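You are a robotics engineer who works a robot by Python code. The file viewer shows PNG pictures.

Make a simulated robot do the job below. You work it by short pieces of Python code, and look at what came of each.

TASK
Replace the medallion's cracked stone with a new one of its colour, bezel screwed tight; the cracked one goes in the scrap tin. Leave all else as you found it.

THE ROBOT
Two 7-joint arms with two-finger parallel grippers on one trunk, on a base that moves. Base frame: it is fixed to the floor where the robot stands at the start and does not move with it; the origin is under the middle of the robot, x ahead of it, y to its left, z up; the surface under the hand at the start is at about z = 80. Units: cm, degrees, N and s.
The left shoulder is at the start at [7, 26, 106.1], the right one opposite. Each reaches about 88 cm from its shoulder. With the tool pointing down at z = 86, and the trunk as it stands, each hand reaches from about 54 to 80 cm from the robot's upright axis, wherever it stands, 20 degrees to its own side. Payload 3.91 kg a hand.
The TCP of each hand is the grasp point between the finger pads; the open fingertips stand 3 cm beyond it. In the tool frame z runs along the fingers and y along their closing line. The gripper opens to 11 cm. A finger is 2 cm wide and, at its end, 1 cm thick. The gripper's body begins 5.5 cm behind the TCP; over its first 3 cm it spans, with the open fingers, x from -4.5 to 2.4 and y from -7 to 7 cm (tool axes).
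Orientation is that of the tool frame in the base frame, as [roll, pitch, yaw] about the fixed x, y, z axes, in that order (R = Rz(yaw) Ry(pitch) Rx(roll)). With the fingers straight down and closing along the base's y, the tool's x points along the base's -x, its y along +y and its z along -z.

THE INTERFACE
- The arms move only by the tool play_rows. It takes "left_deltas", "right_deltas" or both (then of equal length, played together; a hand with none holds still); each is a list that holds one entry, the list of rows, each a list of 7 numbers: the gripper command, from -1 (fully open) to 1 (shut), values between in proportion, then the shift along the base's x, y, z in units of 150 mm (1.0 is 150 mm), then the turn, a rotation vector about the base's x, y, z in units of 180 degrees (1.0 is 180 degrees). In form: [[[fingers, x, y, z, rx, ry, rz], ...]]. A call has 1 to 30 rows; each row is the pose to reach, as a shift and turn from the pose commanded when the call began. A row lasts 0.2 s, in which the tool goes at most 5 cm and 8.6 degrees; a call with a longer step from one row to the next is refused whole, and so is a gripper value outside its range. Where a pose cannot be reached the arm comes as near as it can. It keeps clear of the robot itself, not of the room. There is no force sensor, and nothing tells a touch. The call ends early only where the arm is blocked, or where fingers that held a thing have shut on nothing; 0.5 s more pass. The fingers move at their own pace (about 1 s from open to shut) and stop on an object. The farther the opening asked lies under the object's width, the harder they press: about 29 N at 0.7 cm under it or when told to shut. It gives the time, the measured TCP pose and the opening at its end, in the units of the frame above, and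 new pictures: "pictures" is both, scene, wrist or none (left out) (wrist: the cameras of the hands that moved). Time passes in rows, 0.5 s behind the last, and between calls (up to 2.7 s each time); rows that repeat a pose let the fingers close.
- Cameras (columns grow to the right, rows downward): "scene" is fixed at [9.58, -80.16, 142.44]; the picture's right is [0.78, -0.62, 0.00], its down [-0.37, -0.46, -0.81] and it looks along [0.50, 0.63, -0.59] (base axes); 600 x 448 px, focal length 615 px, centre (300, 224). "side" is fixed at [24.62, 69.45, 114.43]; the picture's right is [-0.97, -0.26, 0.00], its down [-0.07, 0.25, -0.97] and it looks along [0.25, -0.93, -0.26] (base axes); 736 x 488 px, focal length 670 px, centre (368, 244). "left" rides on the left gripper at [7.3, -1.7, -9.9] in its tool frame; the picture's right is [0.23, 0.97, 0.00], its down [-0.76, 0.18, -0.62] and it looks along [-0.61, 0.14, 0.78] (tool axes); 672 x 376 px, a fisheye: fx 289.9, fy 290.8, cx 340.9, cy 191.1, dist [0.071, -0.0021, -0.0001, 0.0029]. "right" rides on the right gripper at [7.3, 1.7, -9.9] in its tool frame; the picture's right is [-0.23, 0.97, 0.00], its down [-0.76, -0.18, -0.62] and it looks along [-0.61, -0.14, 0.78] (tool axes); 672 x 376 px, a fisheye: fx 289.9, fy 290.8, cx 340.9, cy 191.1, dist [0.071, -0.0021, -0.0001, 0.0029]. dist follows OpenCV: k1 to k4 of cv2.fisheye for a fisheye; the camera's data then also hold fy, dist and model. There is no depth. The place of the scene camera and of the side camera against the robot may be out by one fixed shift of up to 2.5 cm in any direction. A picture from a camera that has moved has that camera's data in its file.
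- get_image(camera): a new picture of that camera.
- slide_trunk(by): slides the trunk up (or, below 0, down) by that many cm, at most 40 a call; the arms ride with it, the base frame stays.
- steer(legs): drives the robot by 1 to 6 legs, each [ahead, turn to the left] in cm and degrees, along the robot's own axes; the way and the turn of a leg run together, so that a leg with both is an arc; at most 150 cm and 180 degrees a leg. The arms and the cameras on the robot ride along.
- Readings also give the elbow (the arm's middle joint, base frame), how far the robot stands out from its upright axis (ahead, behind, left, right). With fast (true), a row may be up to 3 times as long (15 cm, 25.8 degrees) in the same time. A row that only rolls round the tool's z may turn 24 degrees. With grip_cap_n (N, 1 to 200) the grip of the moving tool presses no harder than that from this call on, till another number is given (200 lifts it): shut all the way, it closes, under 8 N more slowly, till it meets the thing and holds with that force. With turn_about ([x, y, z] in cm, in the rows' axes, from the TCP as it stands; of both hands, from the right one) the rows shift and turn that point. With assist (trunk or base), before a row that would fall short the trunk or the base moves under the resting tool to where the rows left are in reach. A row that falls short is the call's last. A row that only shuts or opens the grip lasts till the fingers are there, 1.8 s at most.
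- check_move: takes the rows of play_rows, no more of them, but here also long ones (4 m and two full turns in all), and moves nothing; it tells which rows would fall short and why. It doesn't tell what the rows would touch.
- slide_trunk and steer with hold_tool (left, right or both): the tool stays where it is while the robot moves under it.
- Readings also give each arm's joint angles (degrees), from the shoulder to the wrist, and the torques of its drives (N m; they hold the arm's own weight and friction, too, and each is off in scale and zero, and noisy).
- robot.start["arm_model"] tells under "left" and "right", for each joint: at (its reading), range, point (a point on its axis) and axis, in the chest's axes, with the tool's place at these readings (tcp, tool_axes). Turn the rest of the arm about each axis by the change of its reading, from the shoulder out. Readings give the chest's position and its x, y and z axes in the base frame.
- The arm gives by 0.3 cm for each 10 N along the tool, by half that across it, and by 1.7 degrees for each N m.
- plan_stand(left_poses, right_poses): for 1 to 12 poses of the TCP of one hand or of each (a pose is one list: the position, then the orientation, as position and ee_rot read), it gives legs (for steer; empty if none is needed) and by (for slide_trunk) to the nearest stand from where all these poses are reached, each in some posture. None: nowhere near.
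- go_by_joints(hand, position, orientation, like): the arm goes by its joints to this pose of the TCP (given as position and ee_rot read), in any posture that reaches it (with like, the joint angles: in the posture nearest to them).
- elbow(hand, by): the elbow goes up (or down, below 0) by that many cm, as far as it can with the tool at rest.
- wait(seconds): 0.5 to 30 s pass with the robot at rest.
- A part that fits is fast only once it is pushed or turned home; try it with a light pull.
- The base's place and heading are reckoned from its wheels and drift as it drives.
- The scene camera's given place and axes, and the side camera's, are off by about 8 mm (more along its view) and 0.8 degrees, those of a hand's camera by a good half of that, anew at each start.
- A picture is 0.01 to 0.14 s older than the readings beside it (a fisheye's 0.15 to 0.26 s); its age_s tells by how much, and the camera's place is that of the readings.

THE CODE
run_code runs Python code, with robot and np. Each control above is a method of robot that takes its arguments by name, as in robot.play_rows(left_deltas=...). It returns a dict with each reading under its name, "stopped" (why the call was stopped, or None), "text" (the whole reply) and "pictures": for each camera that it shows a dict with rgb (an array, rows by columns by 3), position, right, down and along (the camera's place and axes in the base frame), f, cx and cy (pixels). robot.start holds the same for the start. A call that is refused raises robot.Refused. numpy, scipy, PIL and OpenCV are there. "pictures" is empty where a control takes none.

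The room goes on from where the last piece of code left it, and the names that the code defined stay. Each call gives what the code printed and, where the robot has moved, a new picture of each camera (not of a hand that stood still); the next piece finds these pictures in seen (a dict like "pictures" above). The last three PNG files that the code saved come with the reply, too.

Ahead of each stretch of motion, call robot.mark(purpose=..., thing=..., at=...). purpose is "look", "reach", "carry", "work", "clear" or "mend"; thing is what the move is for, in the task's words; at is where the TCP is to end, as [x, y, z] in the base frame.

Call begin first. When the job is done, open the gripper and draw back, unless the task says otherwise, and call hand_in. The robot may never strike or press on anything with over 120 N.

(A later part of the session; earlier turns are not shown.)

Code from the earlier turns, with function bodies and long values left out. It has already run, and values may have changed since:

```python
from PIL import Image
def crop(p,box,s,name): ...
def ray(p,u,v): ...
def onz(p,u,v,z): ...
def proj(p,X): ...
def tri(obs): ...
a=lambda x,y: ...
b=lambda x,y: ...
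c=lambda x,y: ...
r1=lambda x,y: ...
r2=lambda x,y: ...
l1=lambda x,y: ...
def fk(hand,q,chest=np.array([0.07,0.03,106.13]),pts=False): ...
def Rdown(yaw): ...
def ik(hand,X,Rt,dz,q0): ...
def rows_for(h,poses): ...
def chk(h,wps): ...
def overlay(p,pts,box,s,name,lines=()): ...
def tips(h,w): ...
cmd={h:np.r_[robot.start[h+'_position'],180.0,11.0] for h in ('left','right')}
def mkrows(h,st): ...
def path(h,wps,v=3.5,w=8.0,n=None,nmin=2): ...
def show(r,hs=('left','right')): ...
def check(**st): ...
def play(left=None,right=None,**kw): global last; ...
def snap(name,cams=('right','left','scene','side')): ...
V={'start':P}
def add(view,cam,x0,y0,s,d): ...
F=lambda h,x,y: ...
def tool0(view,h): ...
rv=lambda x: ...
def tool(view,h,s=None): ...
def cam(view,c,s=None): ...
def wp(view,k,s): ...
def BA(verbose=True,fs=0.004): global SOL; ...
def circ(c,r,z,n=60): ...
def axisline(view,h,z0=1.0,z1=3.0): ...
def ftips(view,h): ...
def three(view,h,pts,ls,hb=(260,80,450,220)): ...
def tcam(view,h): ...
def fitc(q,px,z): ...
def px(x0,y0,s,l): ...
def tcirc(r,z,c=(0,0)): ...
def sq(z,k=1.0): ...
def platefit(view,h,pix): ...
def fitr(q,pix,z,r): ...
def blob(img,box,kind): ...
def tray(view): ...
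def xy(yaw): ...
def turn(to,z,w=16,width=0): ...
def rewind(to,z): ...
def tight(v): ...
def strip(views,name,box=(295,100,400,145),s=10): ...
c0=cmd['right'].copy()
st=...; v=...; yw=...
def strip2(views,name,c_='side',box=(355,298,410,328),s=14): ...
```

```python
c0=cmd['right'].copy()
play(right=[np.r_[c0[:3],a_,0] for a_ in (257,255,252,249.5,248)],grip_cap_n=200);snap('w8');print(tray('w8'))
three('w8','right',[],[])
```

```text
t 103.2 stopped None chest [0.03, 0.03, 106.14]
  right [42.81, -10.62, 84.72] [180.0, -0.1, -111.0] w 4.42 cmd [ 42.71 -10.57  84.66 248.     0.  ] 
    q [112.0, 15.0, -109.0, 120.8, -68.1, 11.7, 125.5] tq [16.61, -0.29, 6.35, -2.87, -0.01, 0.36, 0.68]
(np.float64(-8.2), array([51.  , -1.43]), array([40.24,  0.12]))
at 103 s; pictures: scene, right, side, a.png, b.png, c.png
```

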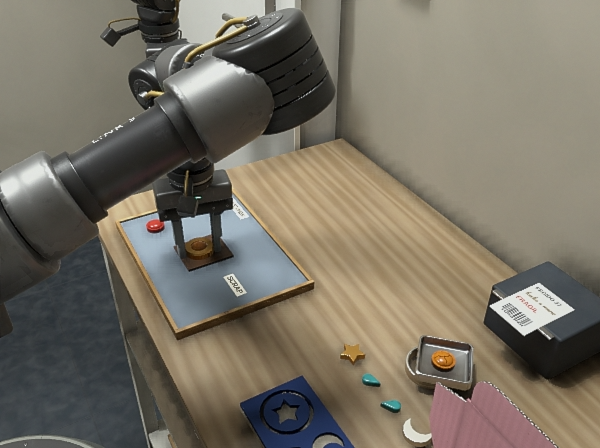

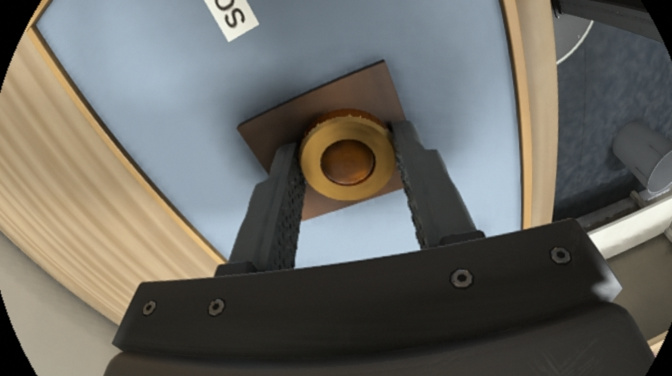

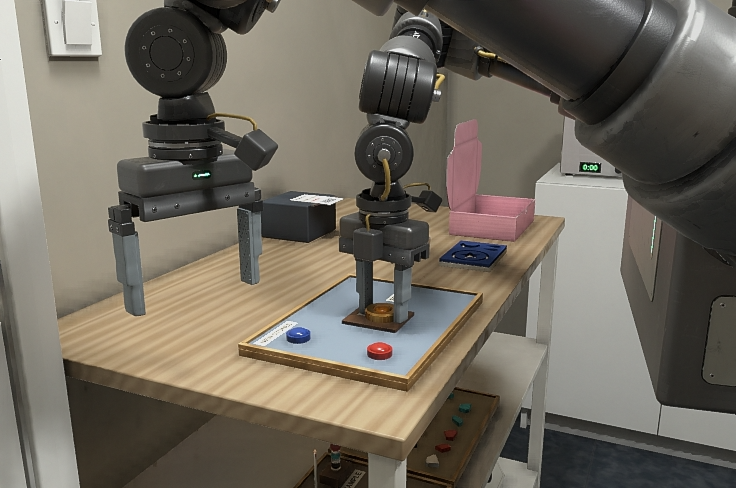

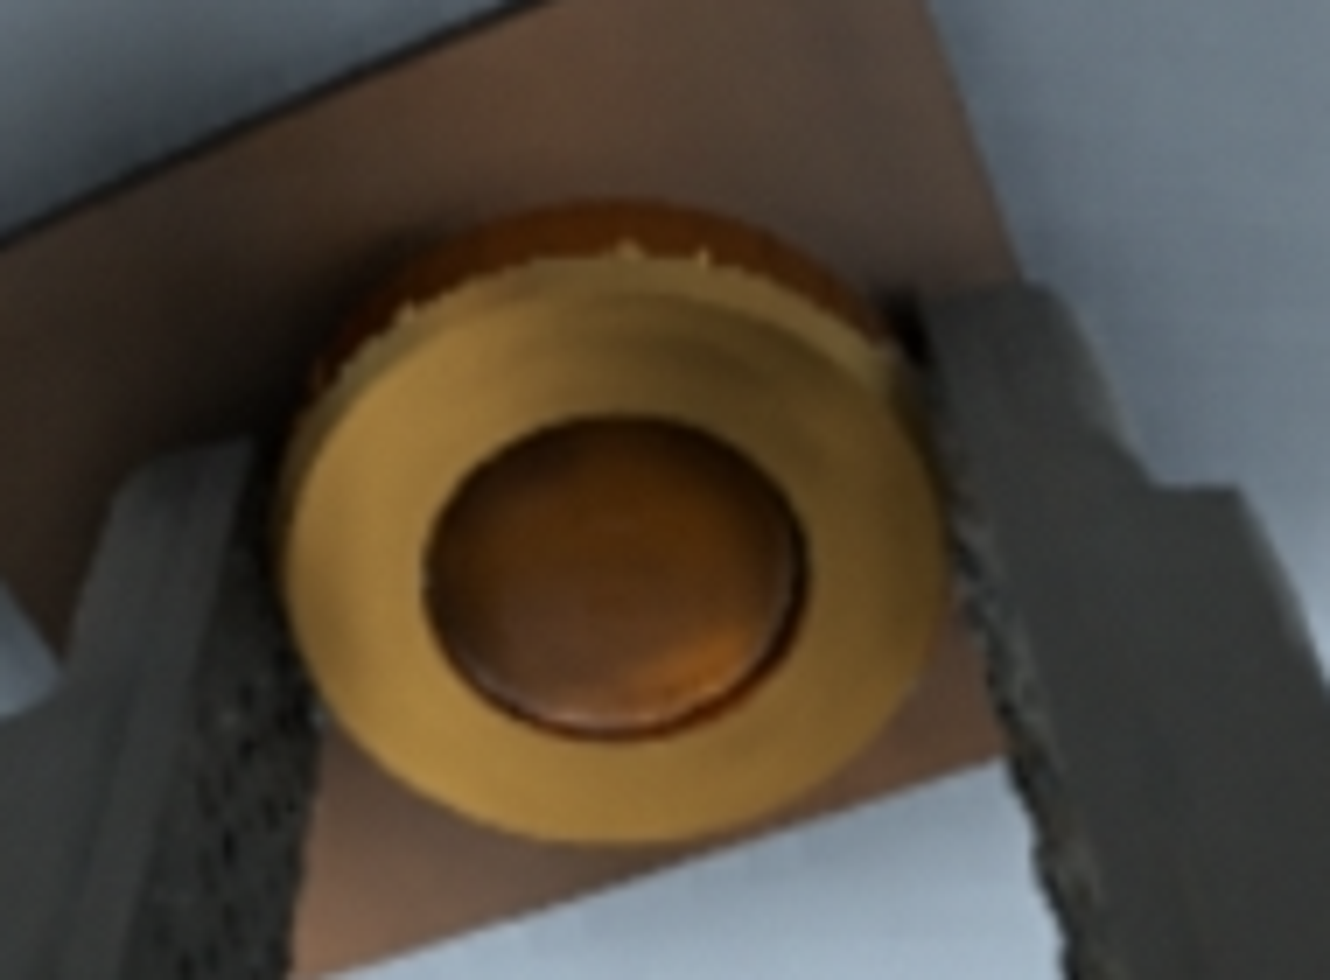

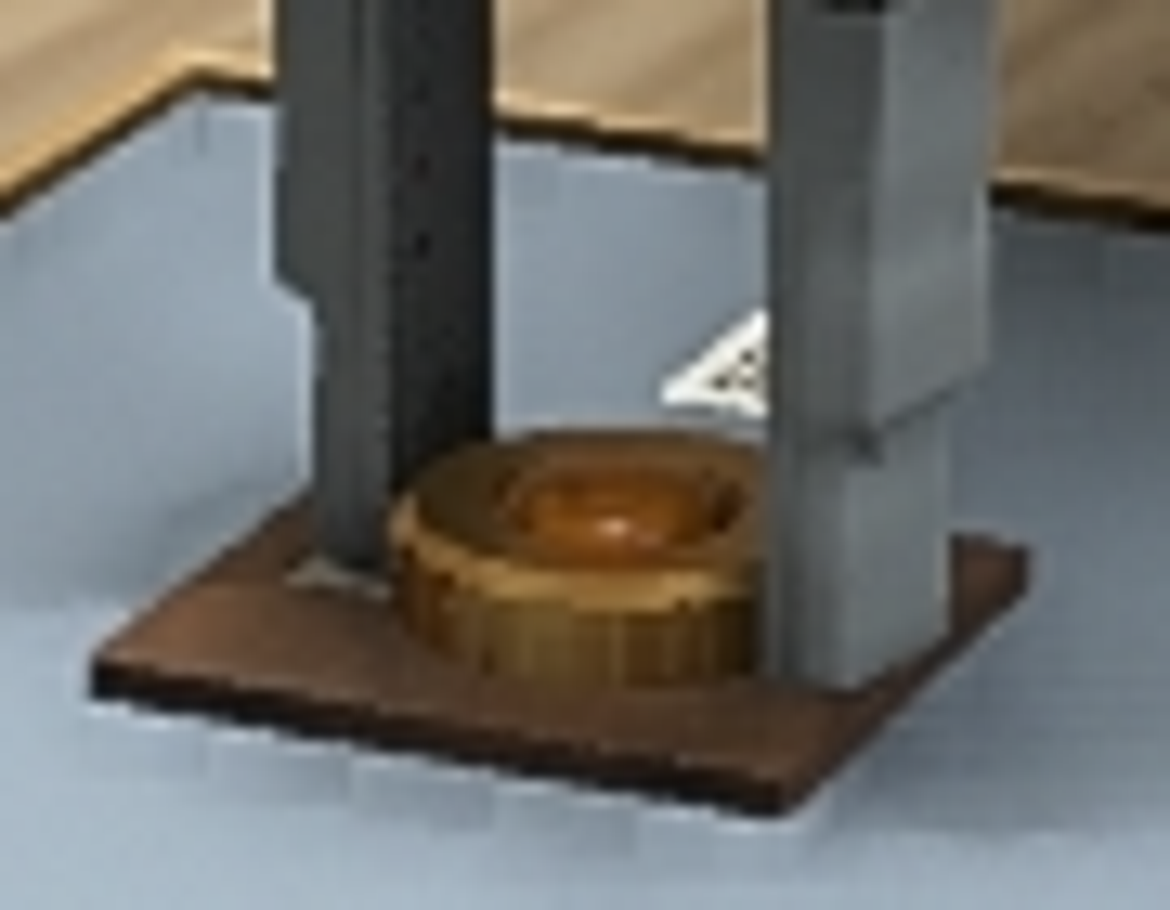

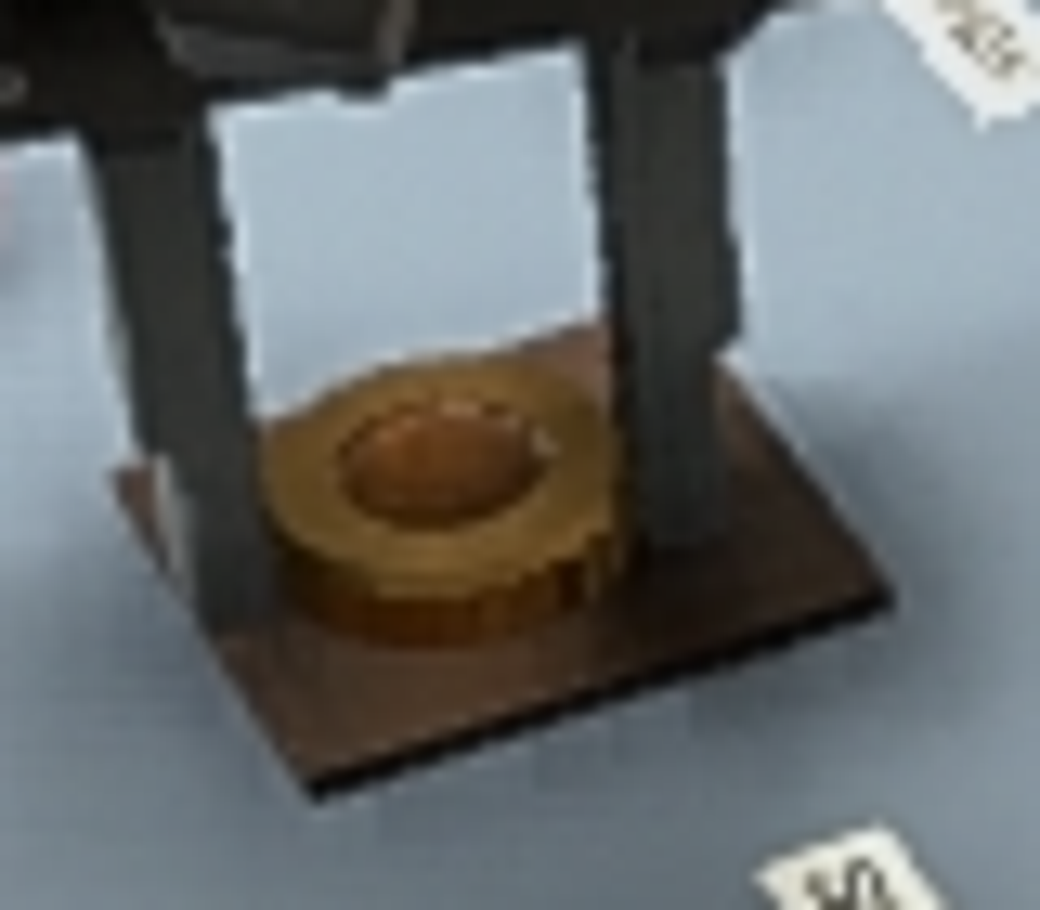

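```python
robot.mark(purpose='clear',thing='bezel',at=[50,-22,96])
c0=cmd['right'].copy()
st=path('right',[[c0[0],c0[1],87.5,248,7],[50,-22,96,232,11]],v=3.5)
st[:,4]=np.where(st[:,2]>86.8,11,6.5)
st=np.vstack([np.r_[c0[:4],6.5],st]);check(right=st)
play(right=st);p=snap('end');print(tray('end'),tray('start'))
strip2(['start','end'],'a.png',box=(335,290,425,340),s=9)
strip2(['start','end'],'b.png',c_='scene',box=(100,180,600,448),s=2)
im=Image.new('RGB',(1500,700))
im.paste(Image.fromarray(p['scene']['rgb']).crop((170,222,240,282)).resize((750,643),Image.BICUBIC),(0,0))
im.paste(Image.fromarray(p['scene']['rgb']).crop((400,325,484,397)).resize((750,643),Image.BICUBIC),(750,0));im.save('c.png')
```

```text
every row is in reach
t 106.2 stopped None chest [-0.03, -0.01, 106.31]
  right [50.08, -21.97, 95.89] [180.0, 0.0, -127.7] w 10.99 cmd [ 50. -22.  96. 232.  11.] 
    q [129.6, 27.0, -120.2, 108.3, -69.2, 29.7, 115.2] tq [16.3, -4.06, 6.42, -4.42, 0.14, 0.19, 0.23]
(np.float64(-8.74), array([51.11, -1.53]), array([40.33,  0.12])) (np.float64(-7.59), array([51.01, -1.38]), array([40.2 ,  0.05]))
at 106 s; pictures: scene, right, side, a.png, b.png, c.png
```

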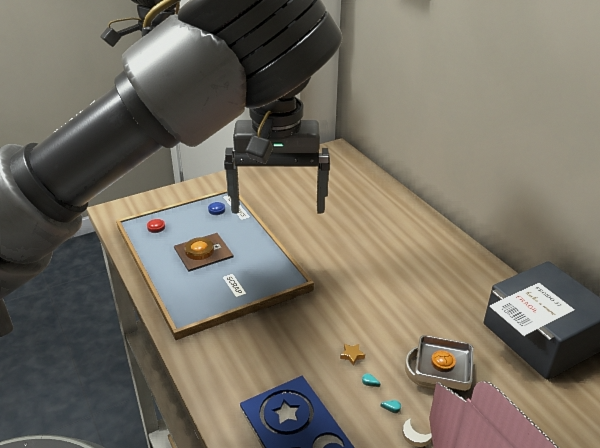

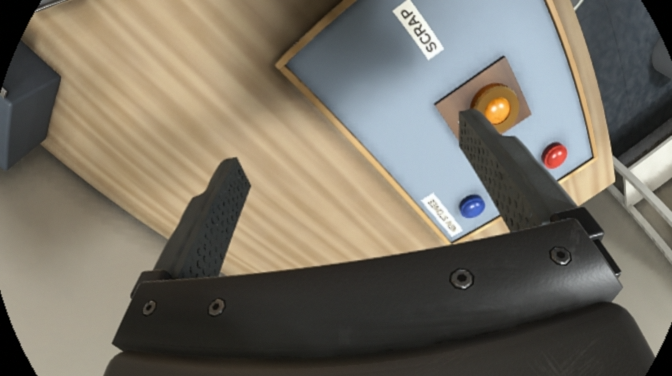

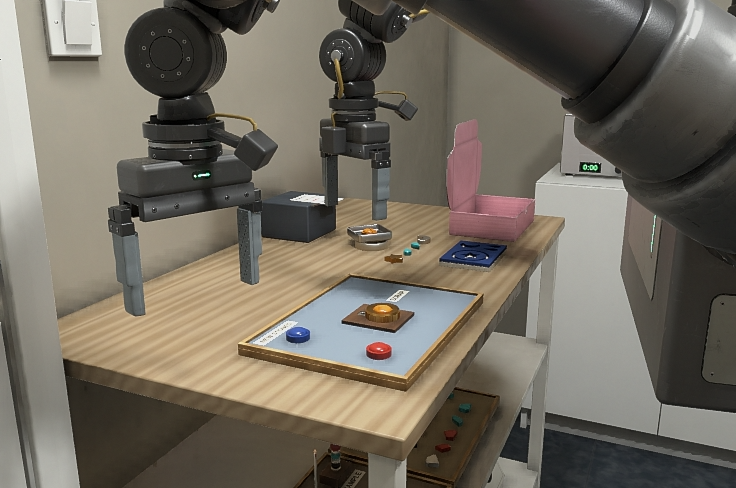

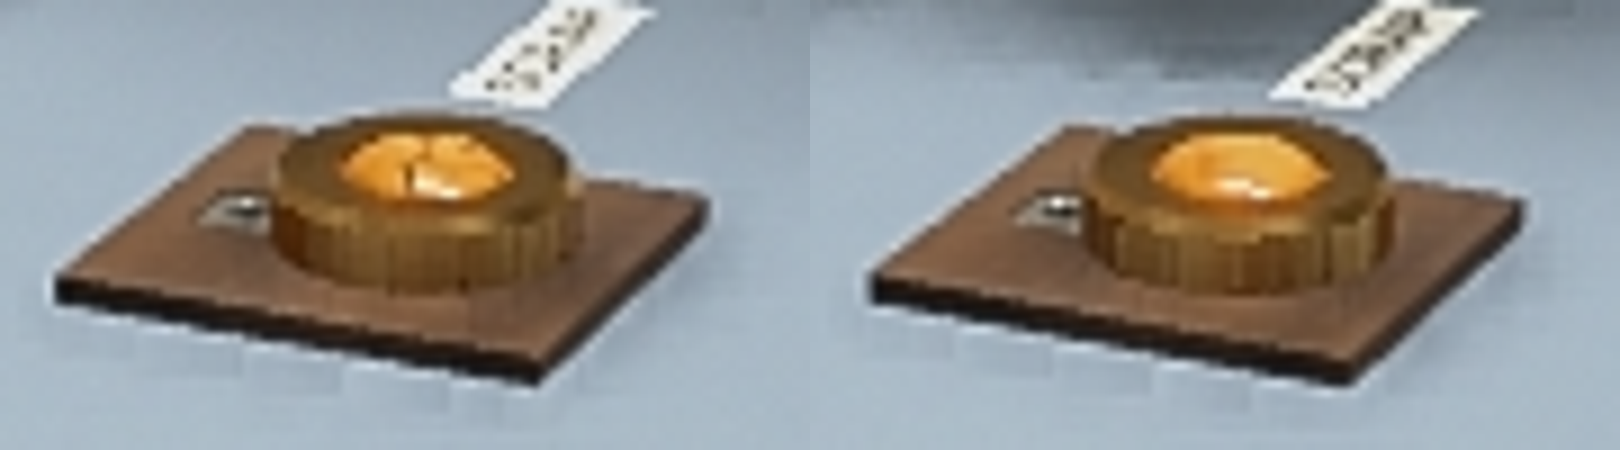

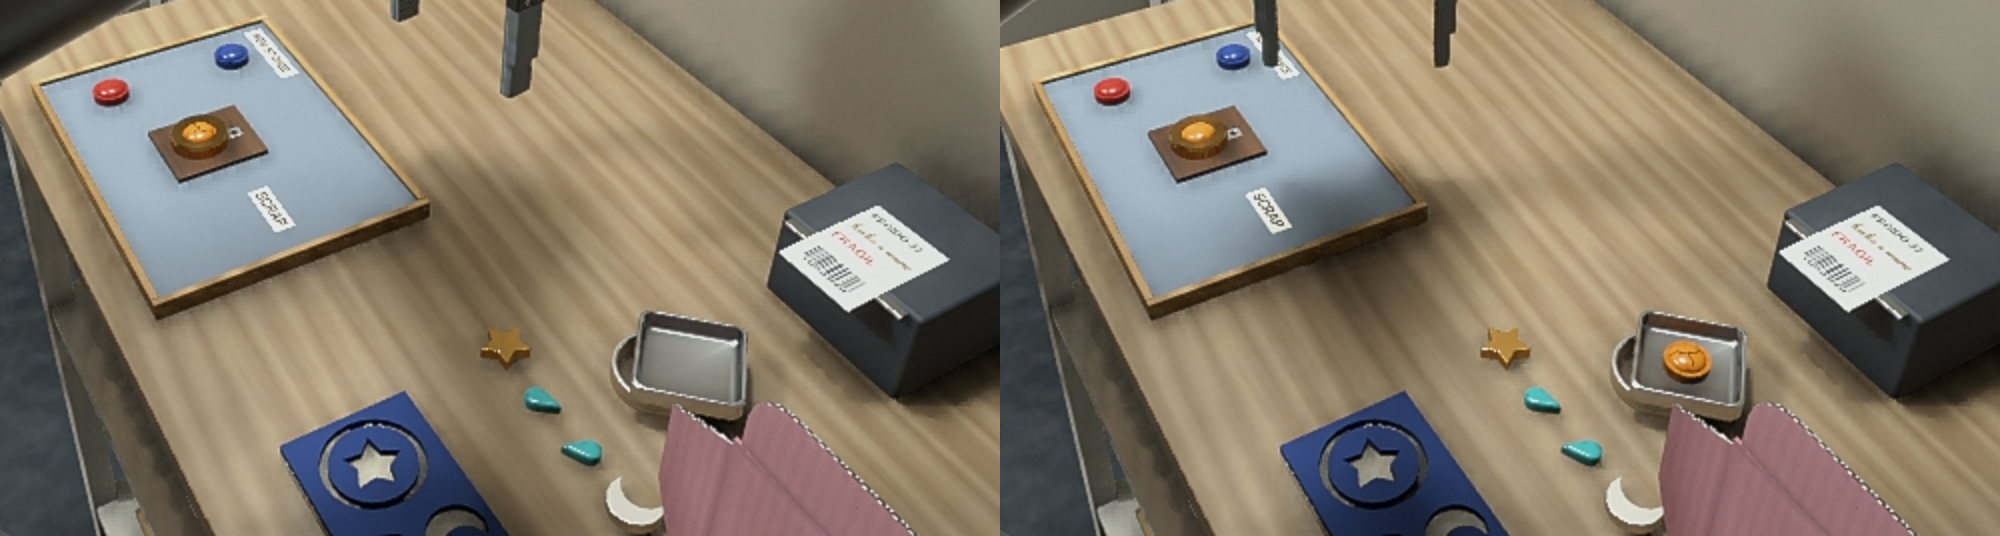

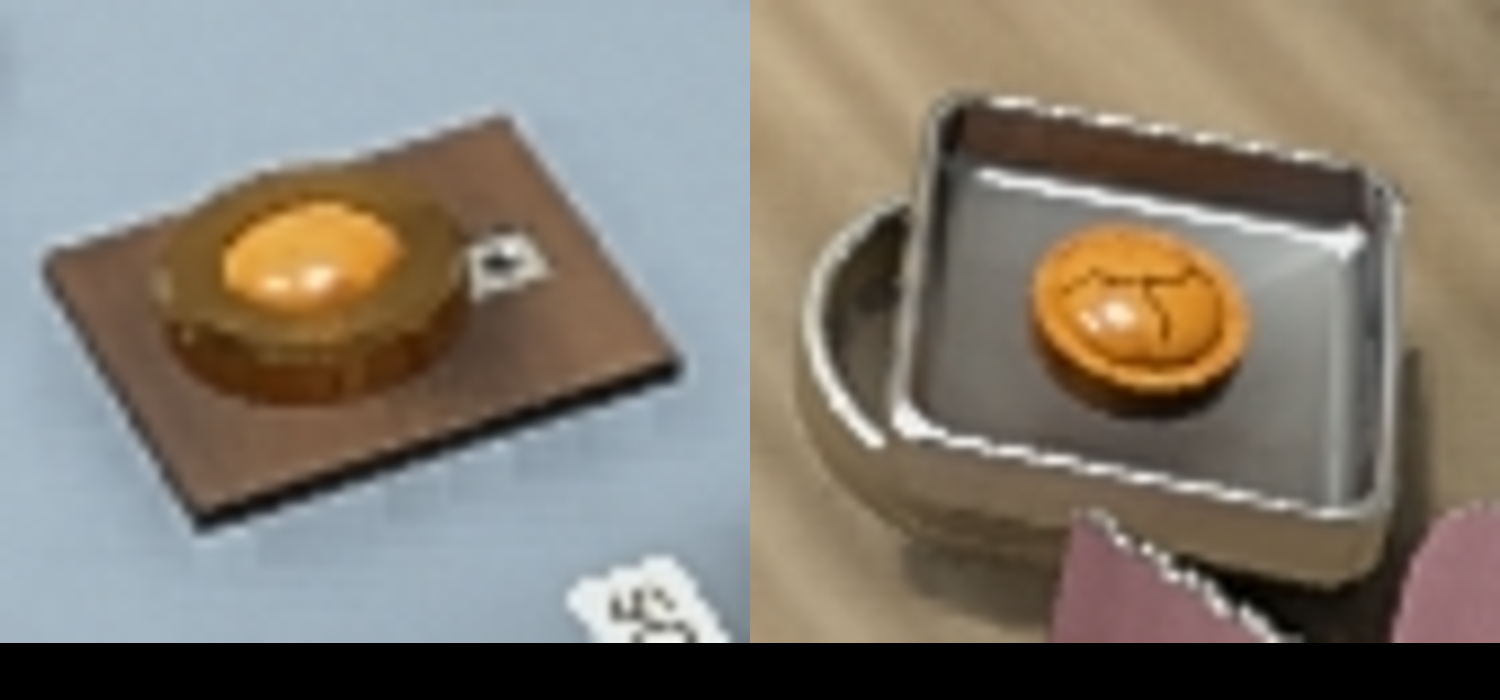

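Request:
hand_in()

```text
Handed in.
```

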